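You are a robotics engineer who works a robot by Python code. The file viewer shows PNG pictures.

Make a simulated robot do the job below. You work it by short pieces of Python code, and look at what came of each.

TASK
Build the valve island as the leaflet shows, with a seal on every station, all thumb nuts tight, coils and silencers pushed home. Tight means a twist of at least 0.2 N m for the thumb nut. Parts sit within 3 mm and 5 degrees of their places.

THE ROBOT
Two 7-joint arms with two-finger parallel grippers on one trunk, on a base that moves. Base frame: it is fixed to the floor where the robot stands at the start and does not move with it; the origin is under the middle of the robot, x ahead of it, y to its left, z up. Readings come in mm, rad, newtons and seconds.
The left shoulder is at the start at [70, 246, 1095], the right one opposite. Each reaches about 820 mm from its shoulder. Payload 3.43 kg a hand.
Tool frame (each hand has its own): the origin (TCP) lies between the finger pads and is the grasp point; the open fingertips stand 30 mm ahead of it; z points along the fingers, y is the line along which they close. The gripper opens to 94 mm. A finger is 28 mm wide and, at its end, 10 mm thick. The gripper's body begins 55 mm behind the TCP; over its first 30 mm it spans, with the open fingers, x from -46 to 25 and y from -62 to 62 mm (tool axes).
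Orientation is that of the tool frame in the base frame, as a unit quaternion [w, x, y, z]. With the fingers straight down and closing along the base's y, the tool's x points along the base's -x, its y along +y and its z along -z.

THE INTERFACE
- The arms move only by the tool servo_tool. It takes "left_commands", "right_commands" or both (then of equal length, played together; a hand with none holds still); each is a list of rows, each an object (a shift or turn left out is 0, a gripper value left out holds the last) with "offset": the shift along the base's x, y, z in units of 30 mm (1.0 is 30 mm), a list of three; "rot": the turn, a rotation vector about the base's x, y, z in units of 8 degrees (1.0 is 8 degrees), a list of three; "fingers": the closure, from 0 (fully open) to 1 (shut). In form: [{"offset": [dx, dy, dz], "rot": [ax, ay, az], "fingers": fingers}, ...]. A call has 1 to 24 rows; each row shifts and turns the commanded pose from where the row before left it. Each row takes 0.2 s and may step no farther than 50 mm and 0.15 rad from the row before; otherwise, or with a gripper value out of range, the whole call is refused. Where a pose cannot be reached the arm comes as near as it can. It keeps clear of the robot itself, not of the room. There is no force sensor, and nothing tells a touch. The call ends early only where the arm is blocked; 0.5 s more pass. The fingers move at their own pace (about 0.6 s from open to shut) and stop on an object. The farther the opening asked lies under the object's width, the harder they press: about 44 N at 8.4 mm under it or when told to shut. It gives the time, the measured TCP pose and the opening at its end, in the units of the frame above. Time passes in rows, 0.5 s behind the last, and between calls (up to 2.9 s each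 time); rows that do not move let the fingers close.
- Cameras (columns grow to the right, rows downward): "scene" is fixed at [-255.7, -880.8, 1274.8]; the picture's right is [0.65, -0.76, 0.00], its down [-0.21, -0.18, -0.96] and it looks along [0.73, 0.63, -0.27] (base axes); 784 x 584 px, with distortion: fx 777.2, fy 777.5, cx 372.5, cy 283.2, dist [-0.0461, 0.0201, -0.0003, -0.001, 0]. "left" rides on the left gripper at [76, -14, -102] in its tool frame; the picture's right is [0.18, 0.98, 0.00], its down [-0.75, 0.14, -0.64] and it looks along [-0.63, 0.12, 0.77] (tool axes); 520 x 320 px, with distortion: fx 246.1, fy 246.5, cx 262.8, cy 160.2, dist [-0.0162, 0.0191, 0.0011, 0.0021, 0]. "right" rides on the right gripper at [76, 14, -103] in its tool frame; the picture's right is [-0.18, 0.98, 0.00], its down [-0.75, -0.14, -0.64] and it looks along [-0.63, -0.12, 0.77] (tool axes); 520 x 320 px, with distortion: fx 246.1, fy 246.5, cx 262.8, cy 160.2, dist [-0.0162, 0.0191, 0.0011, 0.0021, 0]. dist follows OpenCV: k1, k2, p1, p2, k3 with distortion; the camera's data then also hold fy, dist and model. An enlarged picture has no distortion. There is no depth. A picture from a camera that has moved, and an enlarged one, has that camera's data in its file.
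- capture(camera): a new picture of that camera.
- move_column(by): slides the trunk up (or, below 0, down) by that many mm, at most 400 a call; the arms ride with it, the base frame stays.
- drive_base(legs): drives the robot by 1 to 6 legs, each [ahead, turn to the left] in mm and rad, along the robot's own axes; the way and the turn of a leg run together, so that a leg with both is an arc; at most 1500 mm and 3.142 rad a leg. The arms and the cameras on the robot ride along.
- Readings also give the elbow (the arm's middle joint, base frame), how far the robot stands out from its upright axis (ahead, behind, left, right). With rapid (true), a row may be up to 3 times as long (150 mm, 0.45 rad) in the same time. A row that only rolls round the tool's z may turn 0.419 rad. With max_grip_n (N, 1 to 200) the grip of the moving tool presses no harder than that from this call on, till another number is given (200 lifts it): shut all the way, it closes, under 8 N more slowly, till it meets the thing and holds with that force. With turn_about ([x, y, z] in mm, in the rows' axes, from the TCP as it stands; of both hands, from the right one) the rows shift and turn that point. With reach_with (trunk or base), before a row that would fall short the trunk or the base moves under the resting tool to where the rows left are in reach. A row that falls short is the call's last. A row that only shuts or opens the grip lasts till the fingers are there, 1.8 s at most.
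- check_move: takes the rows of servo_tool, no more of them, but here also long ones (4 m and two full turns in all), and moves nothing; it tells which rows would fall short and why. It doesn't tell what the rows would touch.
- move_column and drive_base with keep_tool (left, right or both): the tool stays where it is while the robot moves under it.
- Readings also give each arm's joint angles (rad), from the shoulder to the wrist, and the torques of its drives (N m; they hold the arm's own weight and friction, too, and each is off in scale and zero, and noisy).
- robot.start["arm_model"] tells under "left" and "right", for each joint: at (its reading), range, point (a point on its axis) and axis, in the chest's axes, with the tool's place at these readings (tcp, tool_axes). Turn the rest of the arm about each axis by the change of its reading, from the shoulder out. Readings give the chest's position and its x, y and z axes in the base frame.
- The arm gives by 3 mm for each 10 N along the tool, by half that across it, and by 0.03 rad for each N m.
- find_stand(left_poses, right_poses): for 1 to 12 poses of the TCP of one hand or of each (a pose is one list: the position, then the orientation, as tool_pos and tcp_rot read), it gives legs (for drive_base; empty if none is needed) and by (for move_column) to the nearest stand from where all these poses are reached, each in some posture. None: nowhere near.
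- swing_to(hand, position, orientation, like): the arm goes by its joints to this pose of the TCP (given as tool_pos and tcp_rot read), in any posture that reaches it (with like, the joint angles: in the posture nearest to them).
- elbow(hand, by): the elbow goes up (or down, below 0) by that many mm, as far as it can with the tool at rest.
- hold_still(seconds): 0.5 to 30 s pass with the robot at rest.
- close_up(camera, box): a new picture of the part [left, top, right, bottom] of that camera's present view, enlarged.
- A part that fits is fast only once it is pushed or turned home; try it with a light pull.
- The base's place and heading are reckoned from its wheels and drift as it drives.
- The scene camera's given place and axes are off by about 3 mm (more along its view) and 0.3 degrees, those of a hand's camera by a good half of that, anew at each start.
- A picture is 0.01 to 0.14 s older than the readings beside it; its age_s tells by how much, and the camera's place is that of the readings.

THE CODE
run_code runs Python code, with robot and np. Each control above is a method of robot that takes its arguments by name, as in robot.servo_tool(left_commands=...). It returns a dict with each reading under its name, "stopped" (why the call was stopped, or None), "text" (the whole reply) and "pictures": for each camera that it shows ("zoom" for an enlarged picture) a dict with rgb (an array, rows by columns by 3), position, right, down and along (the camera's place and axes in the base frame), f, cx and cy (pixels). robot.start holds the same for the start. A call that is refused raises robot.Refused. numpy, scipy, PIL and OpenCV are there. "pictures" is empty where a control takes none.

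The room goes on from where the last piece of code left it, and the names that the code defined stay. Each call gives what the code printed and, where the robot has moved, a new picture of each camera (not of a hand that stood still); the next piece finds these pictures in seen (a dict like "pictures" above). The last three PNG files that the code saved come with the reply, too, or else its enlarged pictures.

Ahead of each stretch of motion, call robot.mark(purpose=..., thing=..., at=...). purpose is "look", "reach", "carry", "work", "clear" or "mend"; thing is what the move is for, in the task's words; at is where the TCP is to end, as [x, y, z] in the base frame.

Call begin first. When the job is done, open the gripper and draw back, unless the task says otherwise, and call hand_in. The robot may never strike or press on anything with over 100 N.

Request:
begin()

```text
The code runs in /workdir/runs/start0.
time: 0.0
left_tool_pos: [558.6, 143.5, 1149.3]
left_tcp_rot: [-0.001, 0.001, 1.0, 0.0]
left_grip_width: 93.8
left_joint angles: [2.546, 0.176, 0.606, 1.159, 0.147, -1.88, 1.061]
left_joint torques: [14.59, 1.2, 4.43, -8.13, 0.01, -0.18, -0.02]
left_elbow: [250.0, 283.7, 1320.0]
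right_tool_pos: [379.9, -187.5, 1120.0]
right_tcp_rot: [0.001, -0.001, 1.0, 0.002]
right_grip_width: 94.0
right_joint angles: [2.894, 0.75, 0.763, 2.03, -0.134, -1.82, 1.428]
right_joint torques: [9.99, -3.41, 6.19, -6.78, -0.01, 0.15, 0.0]
right_elbow: [146.3, -428.8, 1309.0]
trunk travel left (down, up): [-675.0, 165.0]
robot x, y, heading: [-0.7, -0.9, -0.003]
stands out: [617.0, 272.0, 356.0, 507.0]
chest position: [-0.8, -0.7, 1095.6]
chest axes: [[1.0, 0.0, -0.0001], [0.0, 1.0, 0.0001], [0.0001, -0.0001, 1.0]]
at 0 s; pictures: scene, right, left
```

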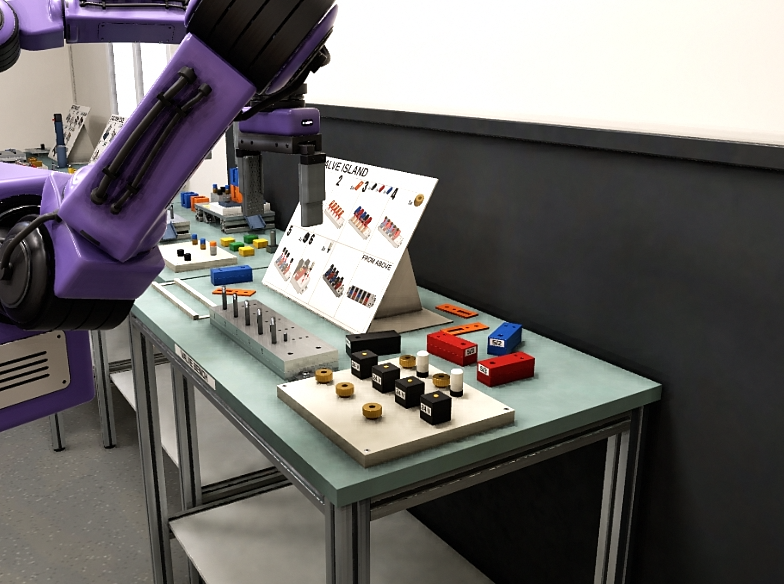

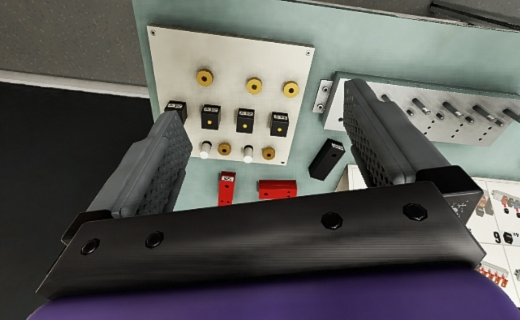

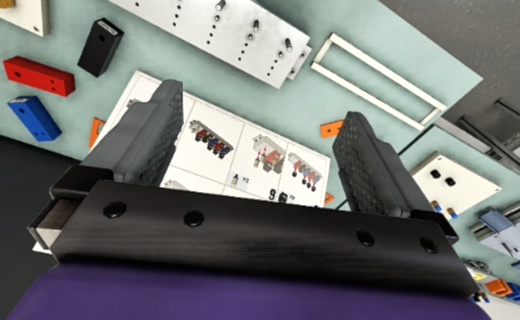

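```python
import os
print(os.getcwd())
print({k:(v if k!='pictures' and k!='text' else None) for k,v in robot.start.items()})
for k,v in robot.start['pictures'].items():
    print(k,{a:b for a,b in v.items() if a!='rgb'})
r=robot.close_up(camera='scene',box=[255,145,445,340])
print(r['text'])
r=robot.close_up(camera='scene',box=[310,150,440,250])
r=robot.close_up(camera='scene',box=[260,220,400,335])
```

```text
/workdir/runs/start0
{'stopped': None, 'text': None, 'time': 0.0, 'left_tool_pos': [558.6, 143.5, 1149.3], 'left_tcp_rot': [-0.001, 0.001, 1.0, 0.0], 'left_grip_width': 93.8, 'left_joint angles': [2.546, 0.176, 0.606, 1.159, 0.147, -1.88, 1.061], 'left_joint torques': [14.59, 1.2, 4.43, -8.13, 0.01, -0.18, -0.02], 'left_elbow': [250.0, 283.7, 1320.0], 'right_tool_pos': [379.9, -187.5, 1120.0], 'right_tcp_rot': [0.001, -0.001, 1.0, 0.002], 'right_grip_width': 94.0, 'right_joint angles': [2.894, 0.75, 0.763, 2.03, -0.134, -1.82, 1.428], 'right_joint torques': [9.99, -3.41, 6.19, -6.78, -0.01, 0.15, 0.0], 'right_elbow': [146.3, -428.8, 1309.0], 'trunk travel left (down, up)': [-675.0, 165.0], 'robot x, y, heading': [-0.7, -0.9, -0.003], 'stands out': [617.0, 272.0, 356.0, 507.0], 'chest position': [-0.8, -0.7, 1095.6], 'chest axes': [[1.0, 0.0, -0.0001], [0.0, 1.0, 0.0001], [0.0001, -0.0001, 1.0]], 'pictures': None, 'arm_model': {'left': {'at': [2.54609, 0.17628, 0.6058, 1.1596, 0.14626, -1.88059, 1.06081], 'range': [[-1.15192, 2.96706], [-0.40143, 2.56563], [-2.56563, 2.56563], [0.03491, 2.51327], [-2.86234, 2.86234], [-2.86234, 2.86234], [-3.00197, 3.00197]], 'point': [[69.9, 177.1, 0.1], [69.9, 246.3, 0.1], [117.8, 261.6, 70.9], [251.6, 280.5, 224.8], [353.7, 244.4, 249.2], [557.5, 143.5, 244.5], [557.5, 143.5, 189.5]], 'axis': [[0.0, -1.0, 0.0001], [-0.8279, 0.0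, 0.5608], [-0.5521, -0.1754, -0.8151], [0.3906, 0.8093, -0.4388], [-0.8959, 0.4438, 0.021], [-0.756, -0.4228, 0.4997], [-0.0007, 0.0001, 1.0]], 'slides': [False, False, False, False, False, False, False], 'tcp': [557.6, 143.5, 54.5], 'tool_axes': [[-1.0, -0.0002, -0.0007], [-0.0002, 1.0, -0.0001], [0.0007, -0.0001, -1.0]]}, 'right': {'at': [2.89341, 0.75119, 0.76271, 2.02912, -0.13456, -1.82108, 1.42855], 'range': [[-1.15192, 2.96706], [-0.40143, 2.56563], [-2.56563, 2.56563], [0.03491, 2.51327], [-2.86234, 2.86234], [-2.86234, 2.86234], [-3.00197, 3.00197]], 'point': [[69.9, -177.0, 0.1], [69.9, -246.2, 0.1], [85.4, -305.5, 61.6], [146.0, -428.9, 213.5], [231.4, -359.6, 229.3], [379.9, -187.9, 215.1], [379.9, -187.8, 160.1]], 'axis': [[0.0, -1.0, 0.0001], [0.9694, 0.0, -0.2454], [0.1794, -0.6825, 0.7085], [-0.5487, 0.5284, 0.6479], [0.6529, 0.7548, -0.0627], [0.858, -0.121, -0.4991], [0.0014, 0.0011, -1.0]], 'slides': [False, False, False, False, False, False, False], 'tcp': [380.1, -187.7, 25.1], 'tool_axes': [[-1.0, -0.0014, -0.0014], [-0.0014, 1.0, 0.0011], [0.0014, 0.0011, -1.0]]}}}
scene {'position': array([-255.7, -880.8, 1274.8]), 'right': array([ 0.6526, -0.7577,  0.    ]), 'down': array([-0.2055, -0.177 , -0.9625]), 'along': array([ 0.7293,  0.6282, -0.2712]), 'f': 777.2, 'cx': 372.5, 'cy': 283.2, 'fy': 777.5, 'dist': array([-0.0461,  0.0201, -0.0003, -0.001 ,  0.    ]), 'model': 'radial', 'age_s': 0.041}
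right {'position': array([ 303.3, -173.8, 1221.2]), 'right': array([1.845e-01, 9.829e-01, 7.000e-04]), 'down': array([ 0.7533, -0.1419,  0.6423]), 'along': array([ 0.6313, -0.1179, -0.7665]), 'f': 246.1, 'cx': 262.8, 'cy': 160.2, 'fy': 246.5, 'dist': array([-0.0162,  0.0191,  0.0011,  0.0021,  0.    ]), 'model': 'radial', 'age_s': 0.022}
left {'position': array([ 481.5,  129.5, 1251.4]), 'right': array([-1.857e-01,  9.826e-01,  3.000e-04]), 'down': array([0.7525, 0.142 , 0.6431]), 'along': array([ 0.6319,  0.1195, -0.7657]), 'f': 246.1, 'cx': 262.8, 'cy': 160.2, 'fy': 246.5, 'dist': array([-0.0162,  0.0191,  0.0011,  0.0021,  0.    ]), 'model': 'radial', 'age_s': 0.035}
2.99 times; it has an f, cx and cy of its own
at 0 s; pictures: 002_zoom.png, 003_zoom.png, 004_zoom.png
```

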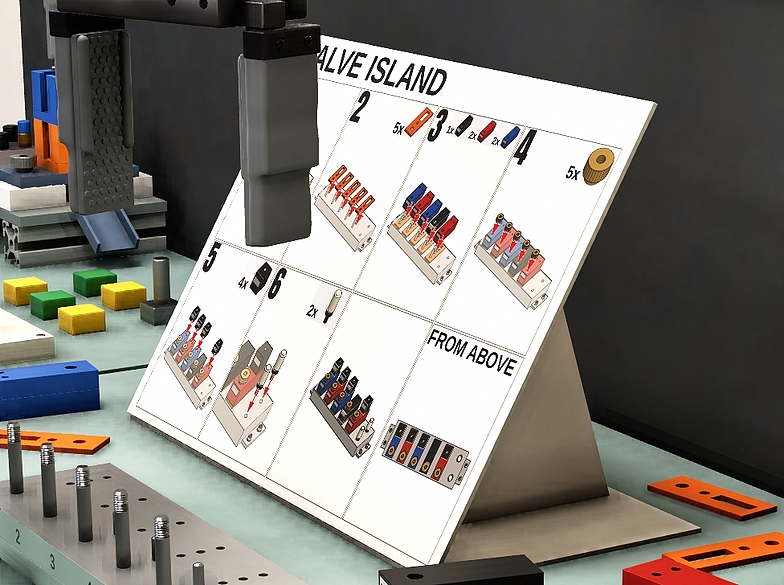

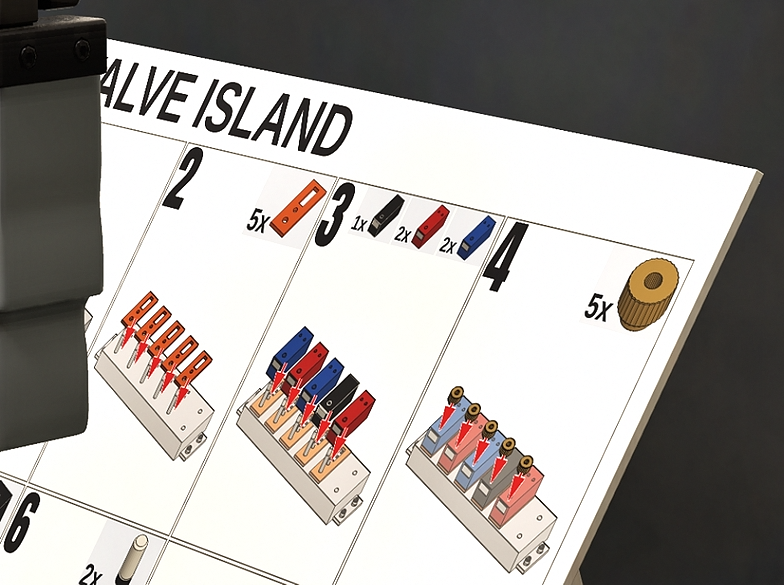

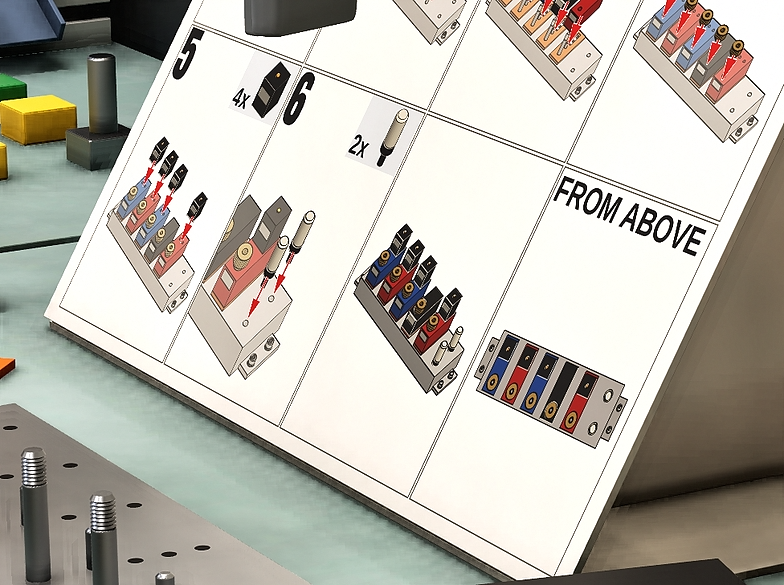

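```python
r=robot.close_up(camera='scene',box=[200,260,350,380])
r=robot.close_up(camera='scene',box=[300,320,480,440])
r=robot.close_up(camera='scene',box=[410,290,550,400])
```

```text
at 0 s; pictures: 005_zoom.png, 006_zoom.png, 007_zoom.png
```

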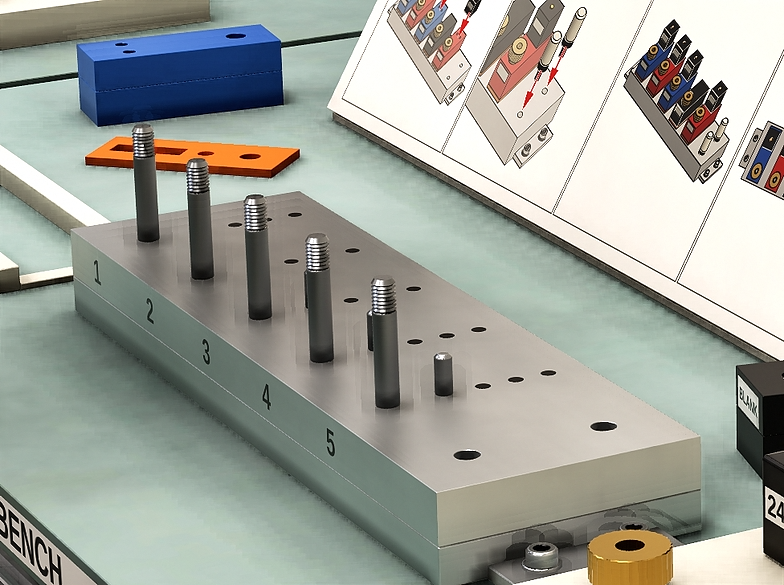

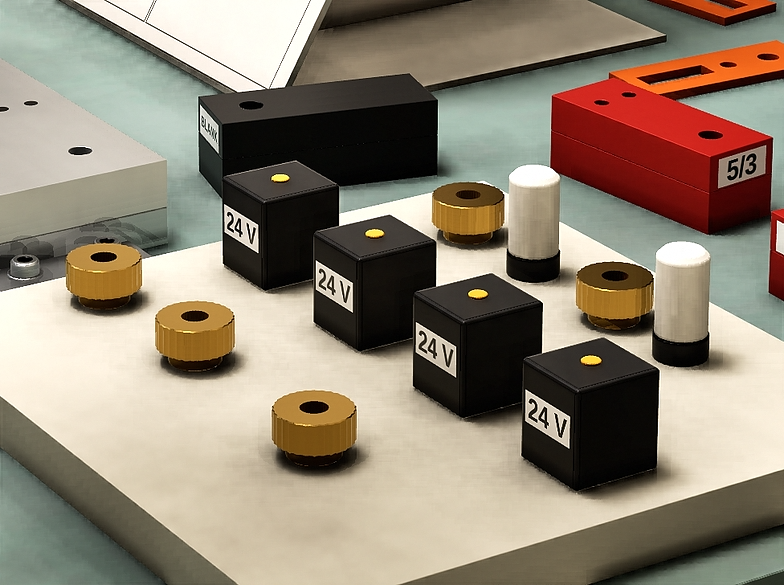

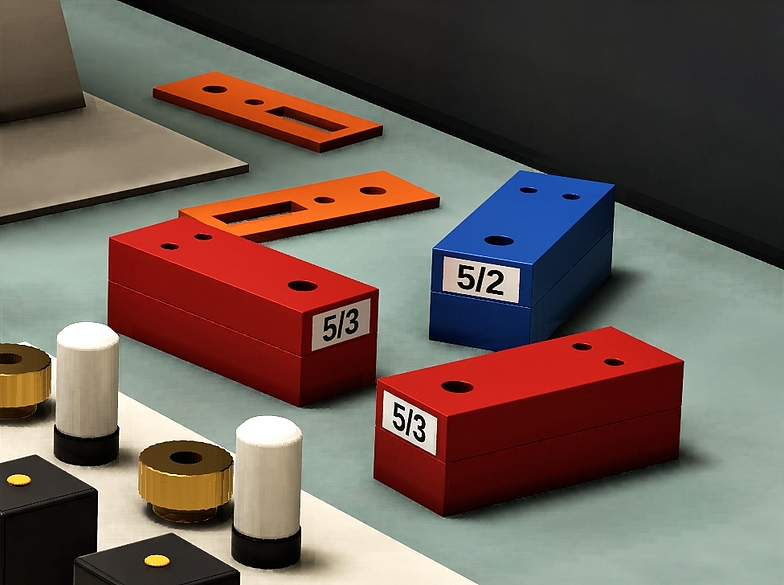

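```python
r=robot.close_up(camera='scene',box=[340,270,392,315])
r=robot.close_up(camera='scene',box=[318,190,380,245])
r=robot.close_up(camera='scene',box=[268,240,350,300])
```

```text
at 0 s; pictures: 008_zoom.png, 009_zoom.png, 010_zoom.png
```

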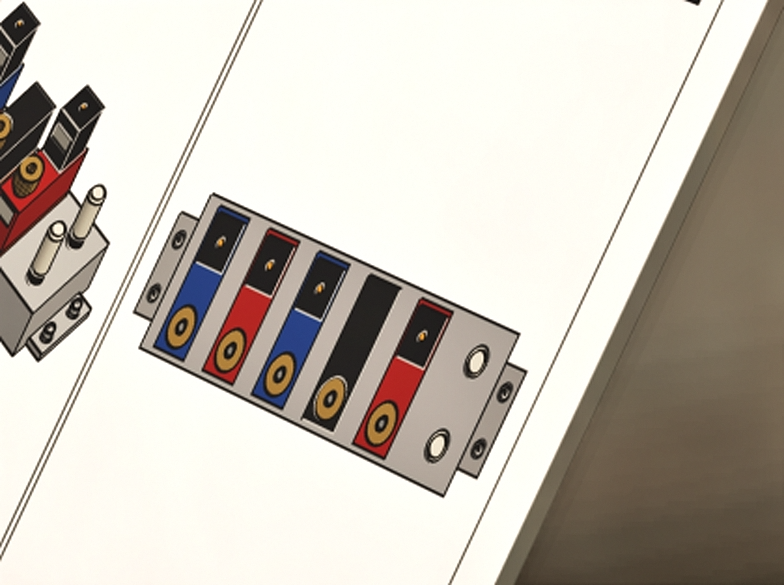

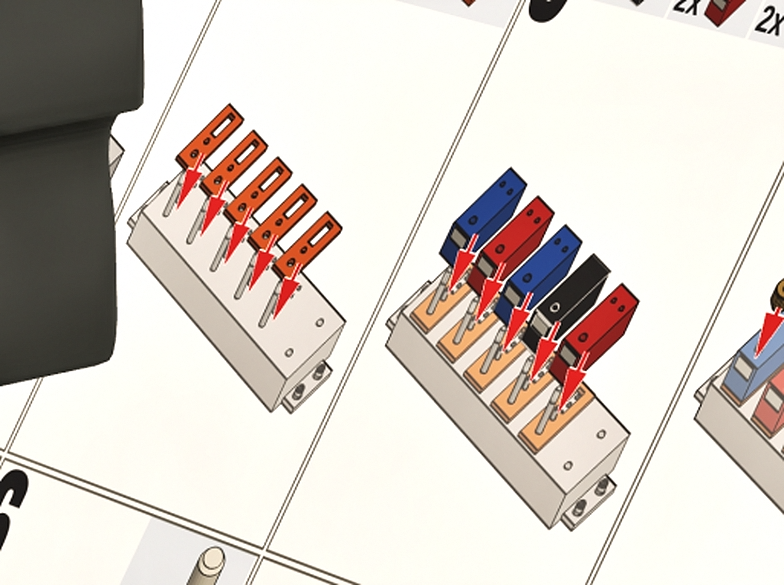

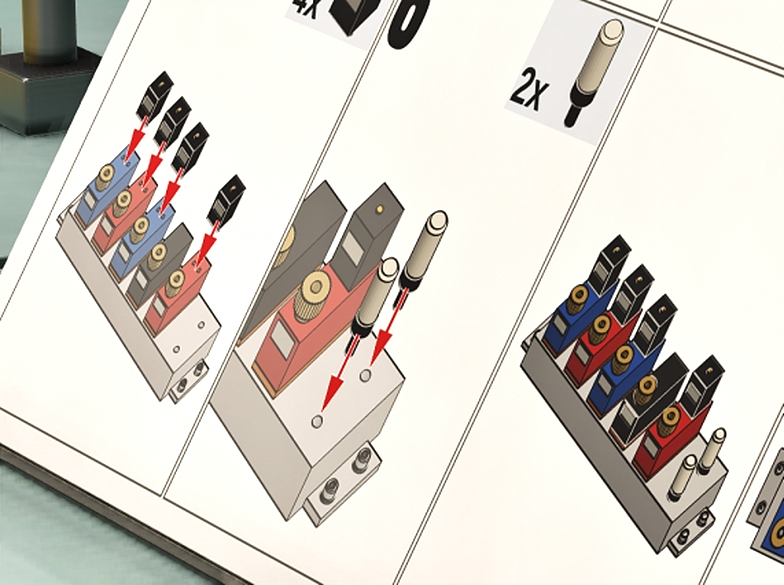

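```python
r=robot.close_up(camera='left',box=[130,0,330,110])
r=robot.close_up(camera='right',box=[140,20,360,210])
r=robot.close_up(camera='right',box=[310,60,520,180])
```

```text
at 0 s; pictures: 011_zoom.png, 012_zoom.png, 013_zoom.png
```

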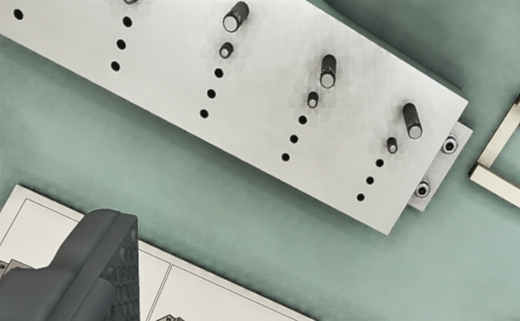

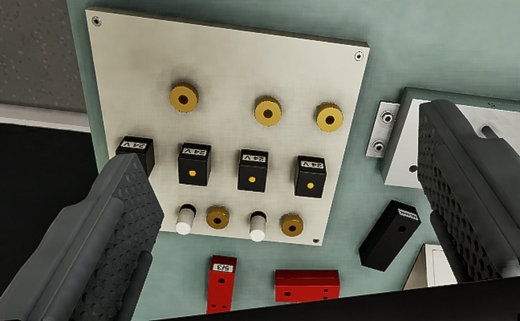

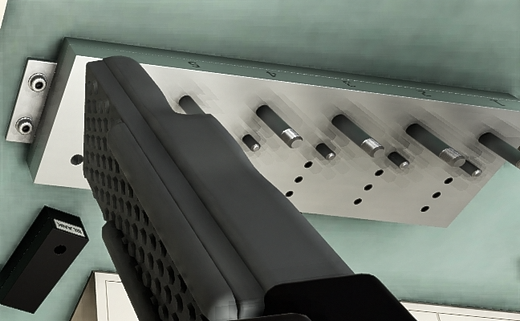

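```python
r=robot.close_up(camera='scene',box=[130,230,290,340])
r=robot.close_up(camera='left',box=[290,10,490,220])
r=robot.close_up(camera='left',box=[0,0,200,200])
```

```text
at 0 s; pictures: 014_zoom.png, 015_zoom.png, 016_zoom.png
```

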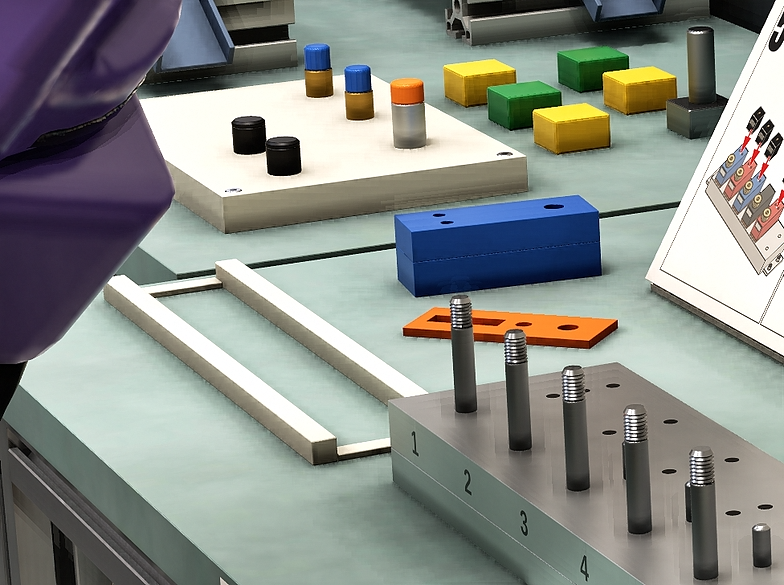

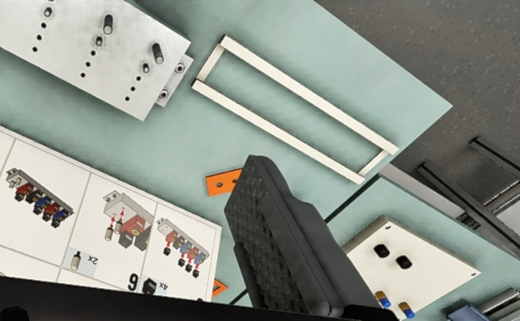

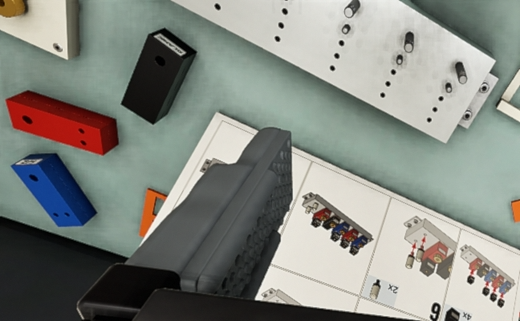

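```python
r=robot.close_up(camera='left',box=[160,90,350,220])
r=robot.close_up(camera='right',box=[430,160,520,320])
r=robot.close_up(camera='scene',box=[100,100,350,300])
```

```text
at 0 s; pictures: 017_zoom.png, 018_zoom.png, 019_zoom.png
```

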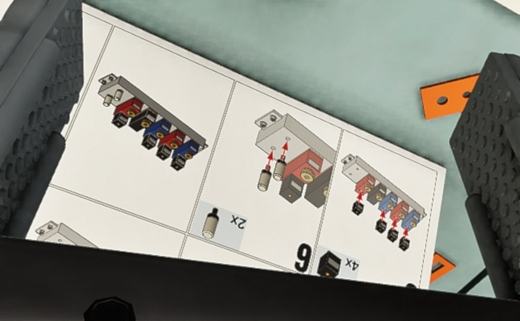

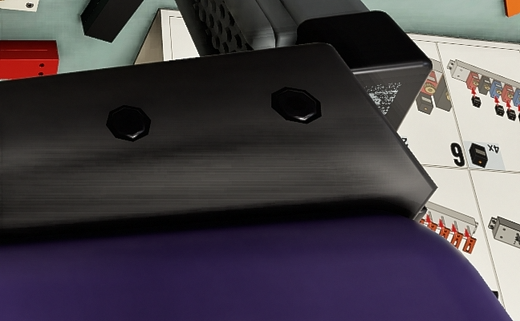

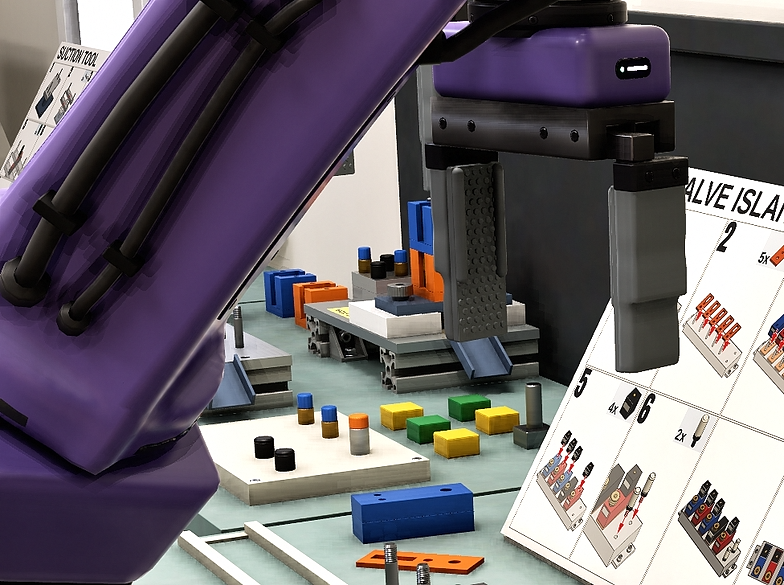

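```python
import cv2, json
from PIL import Image, ImageDraw
from scipy.spatial.transform import Rotation as Ro
from scipy.optimize import least_squares
np.set_printoptions(precision=2,suppress=True,linewidth=160)
def camR(p): 
    R=np.array([p['right'],p['down'],p['along']],float)
    u,s,vt=np.linalg.svd(R); return u@vt
def camK(p): return np.array([[p['f'],0,p['cx']],[0,p.get('fy',p['f']),p['cy']],[0,0,1.]])
def camD(p): 
    d=p.get('dist',None); return np.zeros(5) if d is None else np.array(d,float)
def ray(p,uv):
    n=cv2.undistortPoints(np.array([[uv]],float),camK(p),camD(p))[0,0]
    d=camR(p).T@np.array([n[0],n[1],1.]); return np.array(p['position'],float),d/np.linalg.norm(d)
def onz(p,uv,z):
    o,d=ray(p,uv); return o+d*(z-o[2])/d[2]
def proj(p,X):
    X=np.atleast_2d(np.array(X,float)); c=(X-p['position'])@camR(p).T
    uv,_=cv2.projectPoints(c,np.zeros(3),np.zeros(3),camK(p),camD(p)); return uv[:,0,:].squeeze()
def tri(*obs):
    A=np.zeros((3,3));b=np.zeros(3);rs=[]
    for p,uv in obs:
        o,d=ray(p,uv);M=np.eye(3)-np.outer(d,d);A+=M;b+=M@o;rs.append((o,M))
    X=np.linalg.solve(A,b);return X,[round(float(np.linalg.norm(M@(X-o))),2) for o,M in rs]
def zoom(cam,box):
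    return robot.close_up(camera=cam,box=[int(b) for b in box])['pictures']['zoom']
S0=robot.start['pictures']['scene'];R0=robot.start['pictures']['right'];L0=robot.start['pictures']['left']
zs=zoom('scene',[200,260,350,380]); zl=zoom('left',[130,0,330,110]); zr=zoom('right',[310,60,520,180])
print({a:b for a,b in zs.items() if a!='rgb'})
print({a:b for a,b in zl.items() if a!='rgb'})
# ports far hole station 1,2,3,4 
for n,a,b in [('p1far',(295,214),(360.5,197.5)),('p2far',(352,250.5),(285.5,157)),('p3far',(413.5,288.5),(204,113.5)),('p4far',(478.5,329),(115,66.5)),('p5far',(548,373),(18.5,14)),('stud1',(142,125),(415,133)),('stud2',(197,160),(328,80)),('stud3',(254,197),(230,22)),('corner',(300,191),(388,235)),('corner2',(71,229),(467,101))]:
    print(n,tri((zs,a),(zl,b)))
print(tri((zs,(413.5,288.5)),(zr,(357.5,202)),(zl,(204,113.5))))
print(tri((zs,(352,250.5)),(zr,(425,208.5)),(zl,(285.5,157))))
```

```text
{'position': array([-255.7, -880.8, 1274.8]), 'right': array([ 0.65, -0.76,  0.  ]), 'down': array([-0.21, -0.18, -0.96]), 'along': array([ 0.73,  0.63, -0.27]), 'f': 3779.6, 'cx': 867.0, 'cy': 112.8, 'age_s': 0.041}
{'position': array([ 481.5,  129.5, 1251.4]), 'right': array([-0.19,  0.98,  0.  ]), 'down': array([0.75, 0.14, 0.64]), 'along': array([ 0.63,  0.12, -0.77]), 'f': 636.0, 'cx': 346.0, 'cy': 419.4, 'age_s': 0.035}
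p1far (array([629.23, 165.99, 853.6 ]), [1.18, 1.18])
p2far (array([613.34, 116.32, 853.5 ]), [1.13, 1.13])
p3far (array([597.71,  66.6 , 853.63]), [1.16, 1.16])
p4far (array([582.12,  16.93, 853.84]), [0.98, 0.98])
p5far (array([566.27, -32.6 , 853.69]), [1.13, 1.13])
stud1 (array([573.91, 183.4 , 897.2 ]), [0.98, 0.98])
stud2 (array([557.98, 133.8 , 896.9 ]), [1.4, 1.4])
stud3 (array([541.82,  83.77, 896.99]), [1.16, 1.16])
corner (array([650.87, 188.62, 853.01]), [1.57, 1.57])
corner2 (array([562.87, 214.87, 853.74]), [1.21, 1.21])
(array([595.28,  77.68, 866.44]), [17.28, 22.42, 8.65])
(array([609.64, 125.  , 866.56]), [16.44, 21.6, 7.78])
at 0 s; pictures: 020_zoom.png, 021_zoom.png, 022_zoom.png
```

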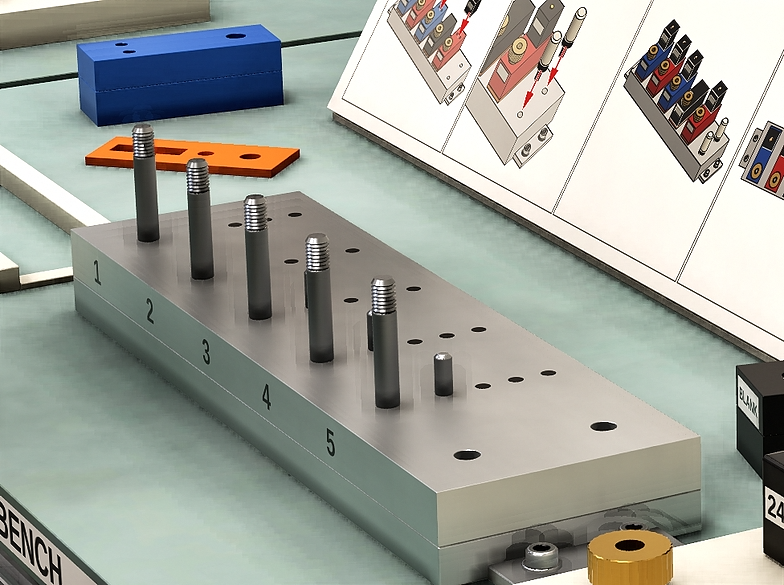

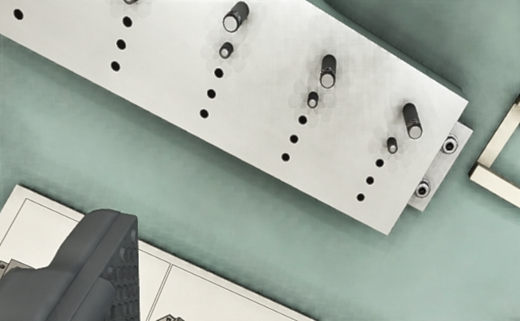

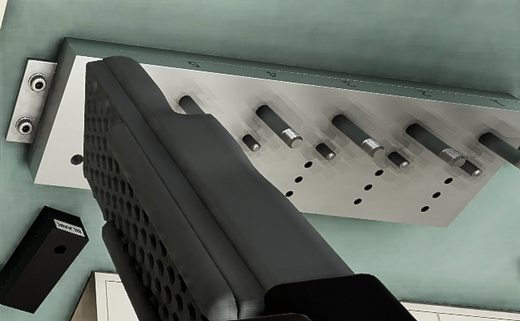

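```python
print(tri((zs,(413.5,288.5)),(zr,(289.5,194.5)),(zl,(204,113.5))))
print(tri((zs,(352,250.5)),(zr,(357.5,202)),(zl,(285.5,157))))
print(tri((zs,(295,214)),(zr,(425,208.5)),(zl,(360.5,197.5))))
zs2=zoom('scene',[300,320,480,440]); zs3=zoom('scene',[410,290,550,400]); zr2=zoom('right',[140,20,360,210]); zl2=zoom('left',[0,0,200,200])
zs4=zoom('scene',[130,230,290,340]); zl3=zoom('left',[290,10,490,220])
for n,a,b in [('nutA',(104,252),(330,119)),('nutB',(195,316),(268,113.5)),('nutC',(314,407),(183,99.5)),('nutD',(468,194),(291.5,227)),('nutE',(614,275),(217,219)),
 ('coil1',(281,178),(310.5,185.5)),('coil2',(374,233),(252,179.5)),('coil3',(478,294),(192.5,173.5)),('sil1',(534,172),(257,235.5)),('sil2',(683,248),(183,228))]:
    print(n,tri((zs2,a),(zr2,b)))
print('blank hole',tri((zs2,(252,105)),(zr2,(402,229)),(zl2,(159.5,60.5))))
print('red1 hole',tri((zs3,(303,286)),(zr2,(288,294)),(zl2,(26,118.5))))
print('red1 s',tri((zs3,(170,246)),(zl2,(83,128.5))),tri((zs3,(203,237)),(zl2,(83.5,141))))
print('blue hole',tri((zs3,(500,240)),(zl2,(32,179))))
print('sealL big',tri((zs4,(567,327)),(zl3,(219.5,184))), tri((zs4,(523,324)),(zl3,(235,179.5))))
print('frame',tri((zs4,(221,262)),(zl3,(360,184))))
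for n,uv in [('c1',(335,489)),('c2',(662,384)),('c3',(133,305))]:
    print(n,onz(S0,uv,820))
```

```text
(array([597.92,  66.54, 853.74]), [0.93, 0.47, 1.39])
(array([613.64, 116.2 , 853.64]), [0.79, 0.69, 1.47])
(array([629.33, 165.95, 853.65]), [1.07, 0.23, 1.29])
nutA (array([ 472.38, -161.03,  857.74]), [1.68, 1.68])
nutB (array([ 456.84, -216.25,  856.01]), [1.16, 1.16])
nutC (array([ 429.61, -288.69,  856.47]), [1.14, 1.14])
nutD (array([ 592.3 , -217.66,  856.81]), [1.25, 1.25])
nutE (array([ 566.26, -297.29,  856.68]), [1.59, 1.59])
coil1 (array([ 530.16, -187.95,  873.54]), [0.87, 0.87])
coil2 (array([ 512.12, -243.25,  874.07]), [0.68, 0.68])
coil3 (array([ 494.93, -298.5 ,  873.93]), [0.72, 0.72])
sil1 (array([ 580.99, -253.99,  877.04]), [1.22, 1.22])
sil2 (array([ 556.77, -329.68,  877.22]), [1.84, 1.84])
blank hole (array([621.57, -93.13, 851.67]), [1.25, 0.43, 1.26])
red1 hole (array([ 705.13, -240.72,  851.81]), [1.26, 0.6, 1.54])
red1 s (array([ 707.71, -188.72,  850.7 ]), [2.71, 2.71]) (array([ 721.4 , -191.91,  851.21]), [1.92, 1.92])
blue hole (array([ 779.06, -263.07,  852.32]), [0.41, 0.41])
sealL big (array([730.13, 313.49, 825.34]), [1.44, 1.44]) (array([720.  , 330.83, 825.5 ]), [2.09, 2.09])
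frame (array([691.08, 497.24, 829.11]), [1.1, 1.1])
c1 [ 299.51 -347.51  820.  ]
c2 [ 829.75 -513.62  820.  ]
c3 [539.67 426.4  820.  ]
at 0 s; pictures: 026_zoom.png, 027_zoom.png, 028_zoom.png
```

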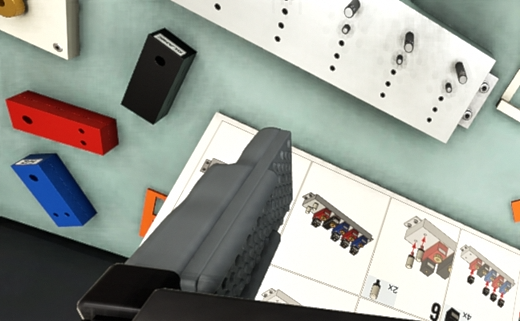

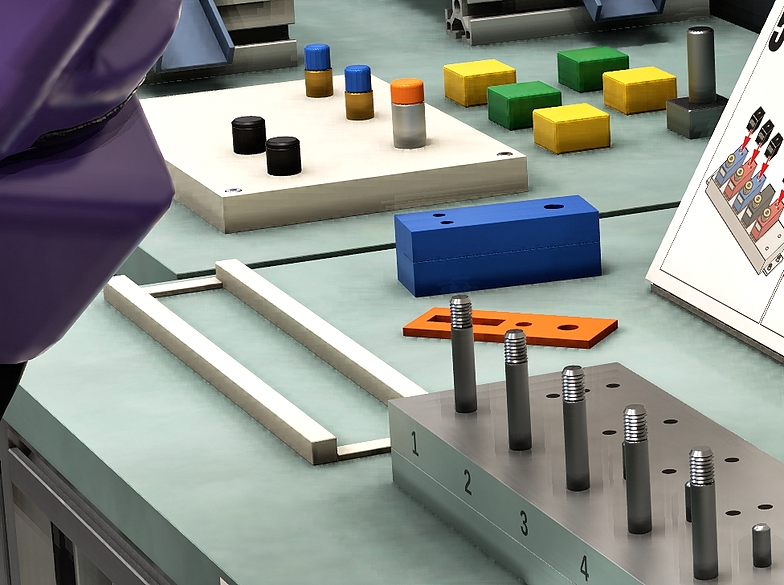

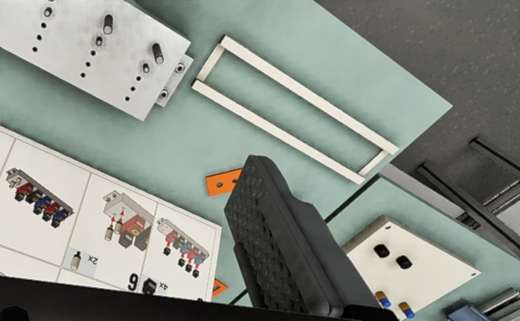

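```python
TZ=821.5
ang=np.radians(-17.55); U=np.array([np.cos(ang),np.sin(ang),0]); V=np.array([-np.sin(ang),np.cos(ang),0]); Z=np.array([0,0,1.])
def uv(X): X=np.array(X,float); return np.array([X@U,X@V,X[2]])
def W(u,v,z): return U*u+V*v+Z*z
def ortho(p,z,u0,u1,v0,v1,s=1.0):
    us=np.arange(u1,u0,-1/s); vs=np.arange(v1,v0,-1/s)
    uu,vv=np.meshgrid(us,vs,indexing='ij')
    X=uu[...,None]*U+vv[...,None]*V+Z*z
    c=(X-p['position'])@camR(p).T
    x=c[...,0]/c[...,2];y=c[...,1]/c[...,2];k=camD(p);r2=x*x+y*y
    f=1+k[0]*r2+k[1]*r2*r2
    xd=x*f+2*k[2]*x*y+k[3]*(r2+2*x*x); yd=y*f+k[2]*(r2+2*y*y)+2*k[3]*x*y
    K=camK(p); mx=(xd*K[0,0]+K[0,2]).astype(np.float32); my=(yd*K[1,1]+K[1,2]).astype(np.float32)
    mx[c[...,2]<=0]=-10
    return cv2.remap(np.ascontiguousarray(p['rgb']),mx,my,cv2.INTER_CUBIC)
def grid(im,u1,v1,s,step=50):
    I=Image.fromarray(im);d=ImageDraw.Draw(I,'RGBA')
    h,w=im.shape[:2]
    for u in np.arange(np.floor(u1/step)*step,u1-h/s,-step):
        y=(u1-u)*s; d.line([0,y,w,y],fill=(255,0,255,70)); d.text((2,y),str(int(u)),fill=(255,0,255,255))
    for v in np.arange(np.floor(v1/step)*step,v1-w/s,-step):
        x=(v1-v)*s; d.line([x,0,x,h],fill=(255,0,255,70)); d.text((x,2),str(int(v)),fill=(255,0,255,255))
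    return I
for n,p in [('s',S0),('l',L0),('r',R0)]:
    grid(ortho(p,TZ,350,1000,-350,750,1),1000,750,1).save(f'o_{n}.png')
zs5=zoom('scene',[255,145,445,340])
print('leaflet bottom right',uv(tri((zs5,(441,570)),(zl2,(218,112)))[0]))
print('leaflet bottom left',uv(tri((zs5,(127,413)),(zl3,(222,226)))[0]))
for n,X in [('stud1',[573.91,183.4,897]),('stud3',[541.82,83.77,897]),('p5',[566.27,-32.6,853]),('p1',[629.23,165.99,853])]: print(n,uv(X))
o,d=ray(zs5,(656,101))
for z in [1000,1020,1040,1060]: print(uv(o+d*(z-o[2])/d[2]))
for q in [(700,531),(608,495),(465,522),(566,305)]: print(q,uv(onz(zs5,q,TZ+2)))
```

```text
leaflet bottom right [661.86 147.86 830.01]
leaflet bottom left [658.88 568.4  824.92]
stud1 [491.89 347.92 897.  ]
stud3 [491.34 243.25 897.  ]
p5 [549.74 139.67 853.  ]
p1 [549.89 348.   853.  ]
[1180.9   646.88 1000.  ]
[1096.54  533.07 1020.  ]
[1012.18  419.26 1040.  ]
[ 927.82  305.44 1060.  ]
(700, 531) [850.92 146.96 823.5 ]
(608, 495) [844.88 235.07 823.5 ]
(465, 522) [738.67 236.67 823.5 ]
(566, 305) [1123.77  692.35  823.5 ]
at 0 s; pictures: o_s.png, o_l.png, o_r.png
```

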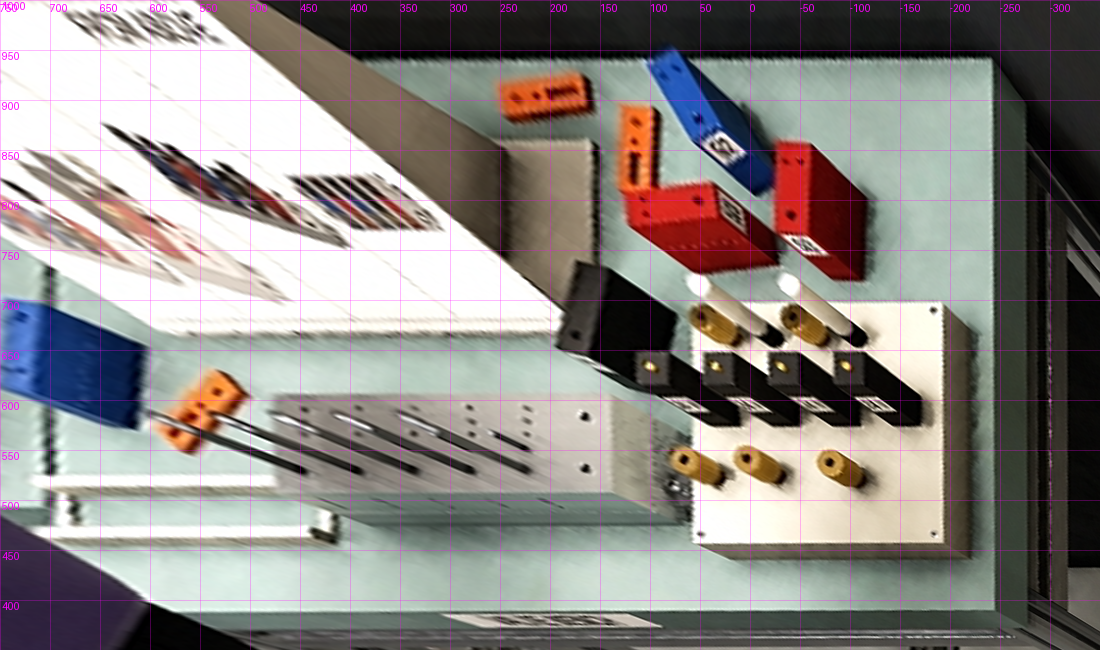

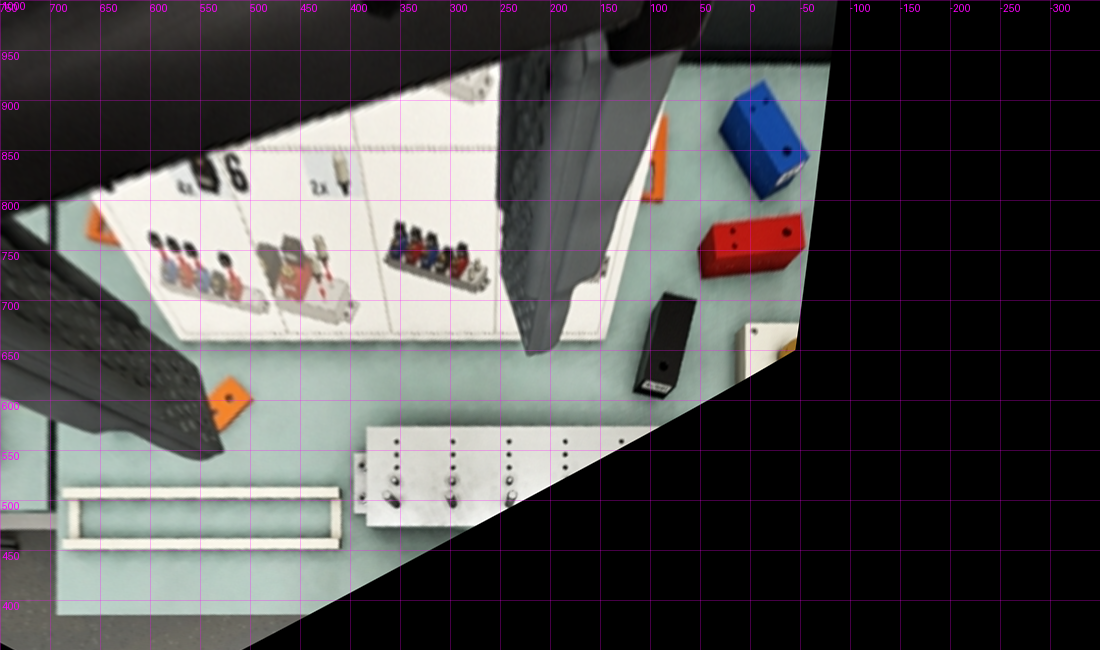

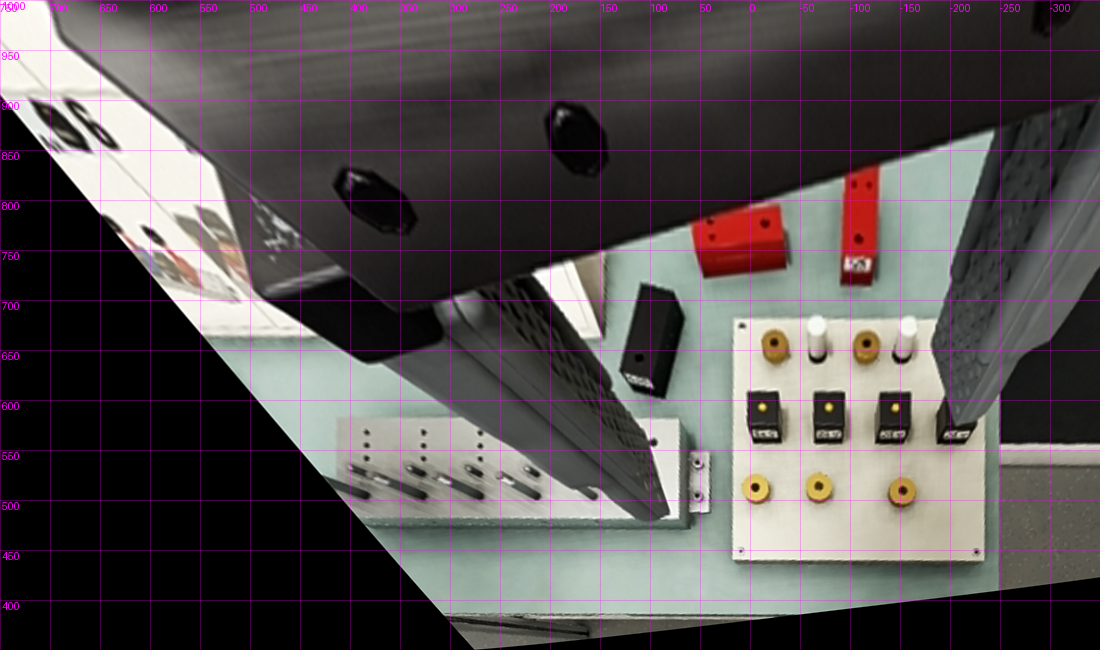

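```python
for X in [(272,0,100),(272,0,300),(0,0,1095),(100,0,900),(100,0,800),(200,0,500),(272,0,500),(150,150,300)]: print(X,proj(S0,X))
def onu(p,q,u):
    o,d=ray(p,q); return uv(o+d*(u-o@U)/(d@U))
def onv(p,q,v):
    o,d=ray(p,q); return uv(o+d*(v-o@V)/(d@V))
for q in [(784,145),(784,170),(330,107),(330,125)]: print(q,[onu(S0,q,u) for u in (960,1000)])
print('shelf',onu(S0,(170,520),420),'legs',onu(S0,(160,580),410),onu(S0,(335,580),410))
zoom('scene',[0,280,260,584]); zoom('scene',[400,340,784,584]); zoom('left',[380,60,520,320])
def quat(R):
    q=Ro.from_matrix(R).as_quat(); return [q[3],q[0],q[1],q[2]]
def Rq(q): return Ro.from_quat([q[1],q[2],q[3],q[0]]).as_matrix()
def Rdown(yaw_deg,lean=0):
    # yaw 0: tool x = -U, y = +V ; lean>0 tips the fingers towards tool -x
    R=np.array([-U,V,-Z]).T
    R=Ro.from_rotvec(Z*np.radians(yaw_deg)).as_matrix()@R
    return R@Ro.from_rotvec([0,-np.radians(lean),0]).as_matrix()
print(Rdown(0,30)[:,2]@U)
def pose(u,v,z,yaw=0,lean=0): return list(W(u,v,z))+quat(Rdown(yaw,lean))
for n,kw in [('A',dict(right_poses=[pose(845,110,852)])),('B',dict(right_poses=[pose(895,195,852,90)])),('Bl',dict(left_poses=[pose(895,195,852,90)])),('D',dict(left_poses=[pose(790,630,852,90)])),('blueR',dict(right_poses=[pose(860,-10,860,20)]))]:
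    try: print(n,robot.find_stand(**kw)['text'])
    except Exception as e: print(n,e)
```

```text
(272, 0, 100) [176.13 808.94]
(272, 0, 300) [166.5  712.49]
(0, 0, 1095) [-114.18  248.71]
(100, 0, 900) [  5.8  394.14]
(100, 0, 800) [ 16.69 469.51]
(200, 0, 500) [113.06 630.91]
(272, 0, 500) [155.91 605.82]
(150, 150, 300) [ 45.66 708.49]
(784, 145) [array([ 960.  , -368.3 , 1181.94]), array([1000.  , -344.91, 1177.98])]
(784, 170) [array([ 960.  , -372.7 , 1151.52]), array([1000.  , -349.49, 1146.26])]
(330, 107) [array([ 960.  ,  800.28, 1174.42]), array([1000.  ,  873.49, 1170.14])]
(330, 125) [array([ 960.  ,  801.57, 1130.69]), array([1000.  ,  874.84, 1124.54])]
shelf [420.   557.69 332.04] legs [410.   651.9  123.47] [ 410.   -201.38  667.69]
0.4999999999999999
A legs: [[150.0, 0.0], [0.0, 0.524]]
by: 0.0
B legs: [[150.0, 0.0], [0.0, 1.047]]
by: 0.0
Bl legs: [[150.0, 0.0], [0.0, -1.047]]
by: 0.0
D legs: [[0.0, 0.785], [318.2, 0.0], [0.0, -1.833]]
by: 0.0
blueR legs: [[150.0, 0.0], [0.0, 0.524]]
by: 0.0
at 0 s; pictures: scene, 030_zoom.png, 031_zoom.png, 032_zoom.png
```

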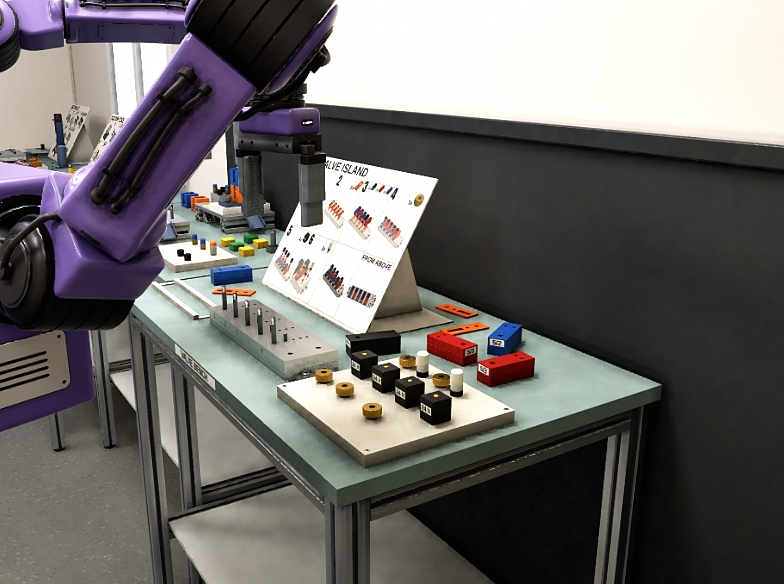

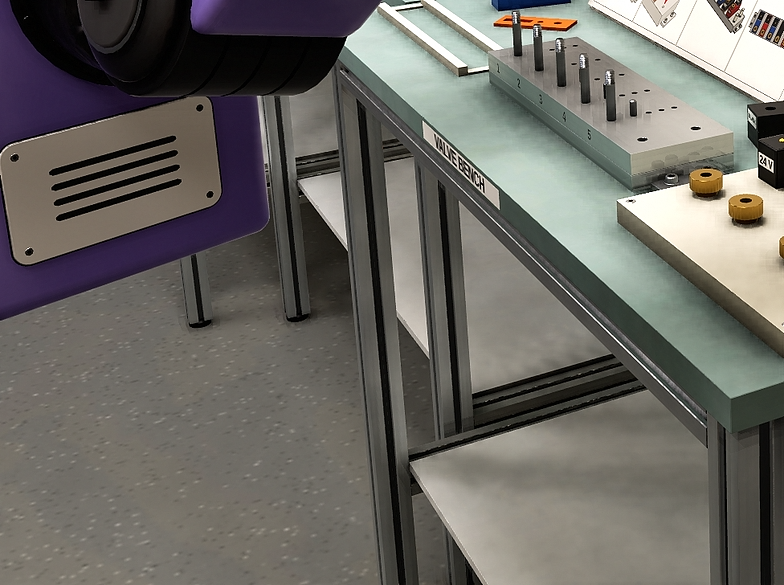

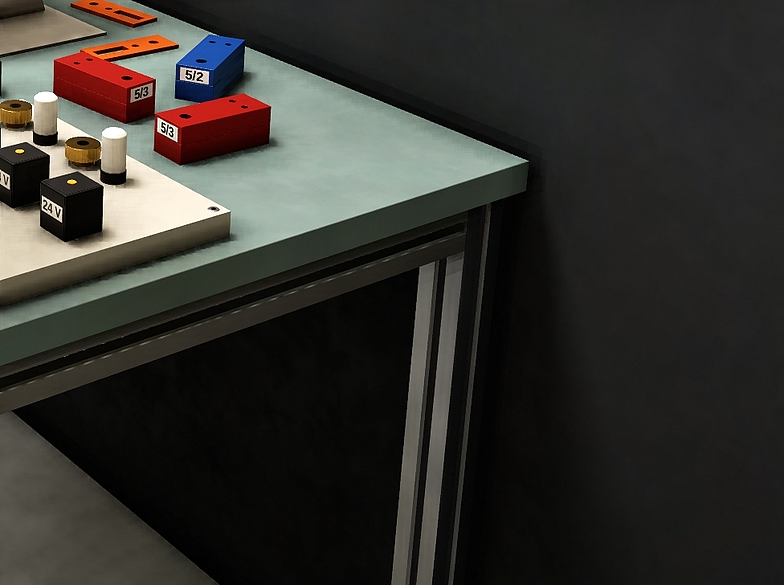

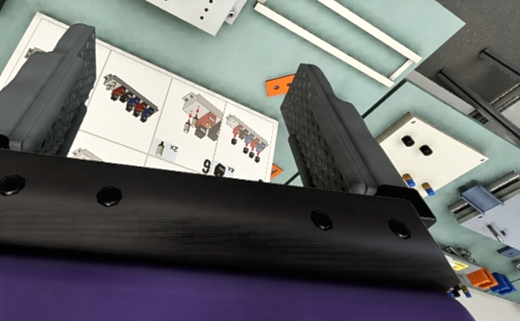

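```python
def stand_of(r):
    x=y=h=0
    for a,t in (r['legs'] or []):
        if abs(t)<1e-6: x+=a*np.cos(h);y+=a*np.sin(h)
        else: R=a/t; x+=R*(np.sin(h+t)-np.sin(h)); y-=R*(np.cos(h+t)-np.cos(h))
        h+=t
    return uv([x,y,0])[:2],round(np.degrees(h-ang),1),r['by']
for u in [900,950,1000,1050,1100,1200]:
  for v in [250,0,600]:
    try:
        r=robot.find_stand(right_poses=[pose(u,v,900)]); print(u,v,r.get('legs'), stand_of(r) if r.get('legs') is not None else r['text'])
    except Exception as e: print(u,v,e)
for u in [700,750,800,850,900]:
    try:
        r=robot.find_stand(right_poses=[pose(u,0,860)],left_poses=[pose(u,500,860)]); print('both',u,r.get('legs'), stand_of(r) if r.get('legs') is not None else r['text'])
    except Exception as e: print(u,e)
```

```text
900 250 [[0.0, 0.785], [318.2, 0.0], [0.0, 0.262]] (array([146.79, 282.32]), np.float64(77.5), 0.0)
900 0 [[150.0, 0.0], [0.0, 1.047]] (array([143.02,  45.23]), np.float64(77.5), 0.0)
900 600 [[0.0, 1.004], [977.9, 0.0], [0.0, -0.48]] (array([251.86, 944.91]), np.float64(47.6), 0.0)
950 250 [[0.0, 0.785], [318.2, 0.0], [0.0, 0.262]] (array([146.79, 282.32]), np.float64(77.5), 0.0)
950 0 [[150.0, 0.0], [0.0, 1.047]] (array([143.02,  45.23]), np.float64(77.5), 0.0)
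950 600 [[0.0, 1.004], [977.9, 0.0], [0.0, -0.48]] (array([251.86, 944.91]), np.float64(47.6), 0.0)
1000 250 None legs: None
by: None
1000 0 [[0.0, -1.063], [772.2, 0.0], [0.0, 2.634]] (array([ 561.47, -530.13]), np.float64(107.6), 0.0)
1000 600 [[0.0, 1.004], [977.9, 0.0], [0.0, -0.48]] (array([251.86, 944.91]), np.float64(47.6), 0.0)
1050 250 None legs: None
by: None
1050 0 [[0.0, -1.063], [772.2, 0.0], [0.0, 2.634]] (array([ 561.47, -530.13]), np.float64(107.6), 0.0)
1050 600 None legs: None
by: None
1100 250 None legs: None
by: None
1100 0 [[0.0, -1.063], [772.2, 0.0], [0.0, 2.634]] (array([ 561.47, -530.13]), np.float64(107.6), 0.0)
1100 600 None legs: None
by: None
1200 250 None legs: None
by: None
1200 0 [[0.0, -1.063], [772.2, 0.0], [0.0, 2.634]] (array([ 561.47, -530.13]), np.float64(107.6), 0.0)
1200 600 None legs: None
by: None
both 700 [[0.0, 0.785], [318.2, 0.0], [0.0, -1.047]] (array([146.79, 282.32]), np.float64(2.5), 0.0)
both 750 [[0.0, 0.785], [318.2, 0.0], [0.0, -1.047]] (array([146.79, 282.32]), np.float64(2.5), 0.0)
both 800 None legs: None
by: None
both 850 None legs: None
by: None
both 900 None legs: None
by: None
at 0 s; pictures: scene
```

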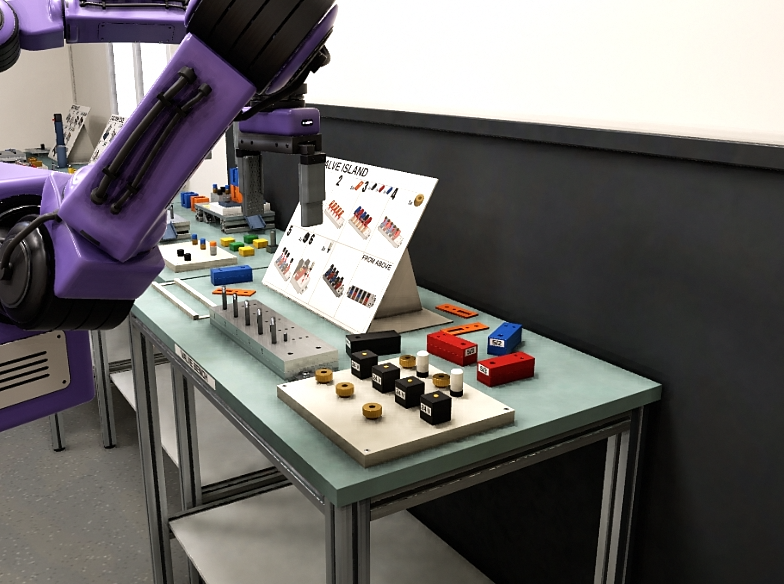

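```python
zw=zoom('right',[0,40,160,140]); zh=zoom('scene',[200,0,380,260]); zq=zoom('left',[0,130,130,300])
```

```text
at 0 s; pictures: 063_zoom.png, 064_zoom.png, 065_zoom.png
```

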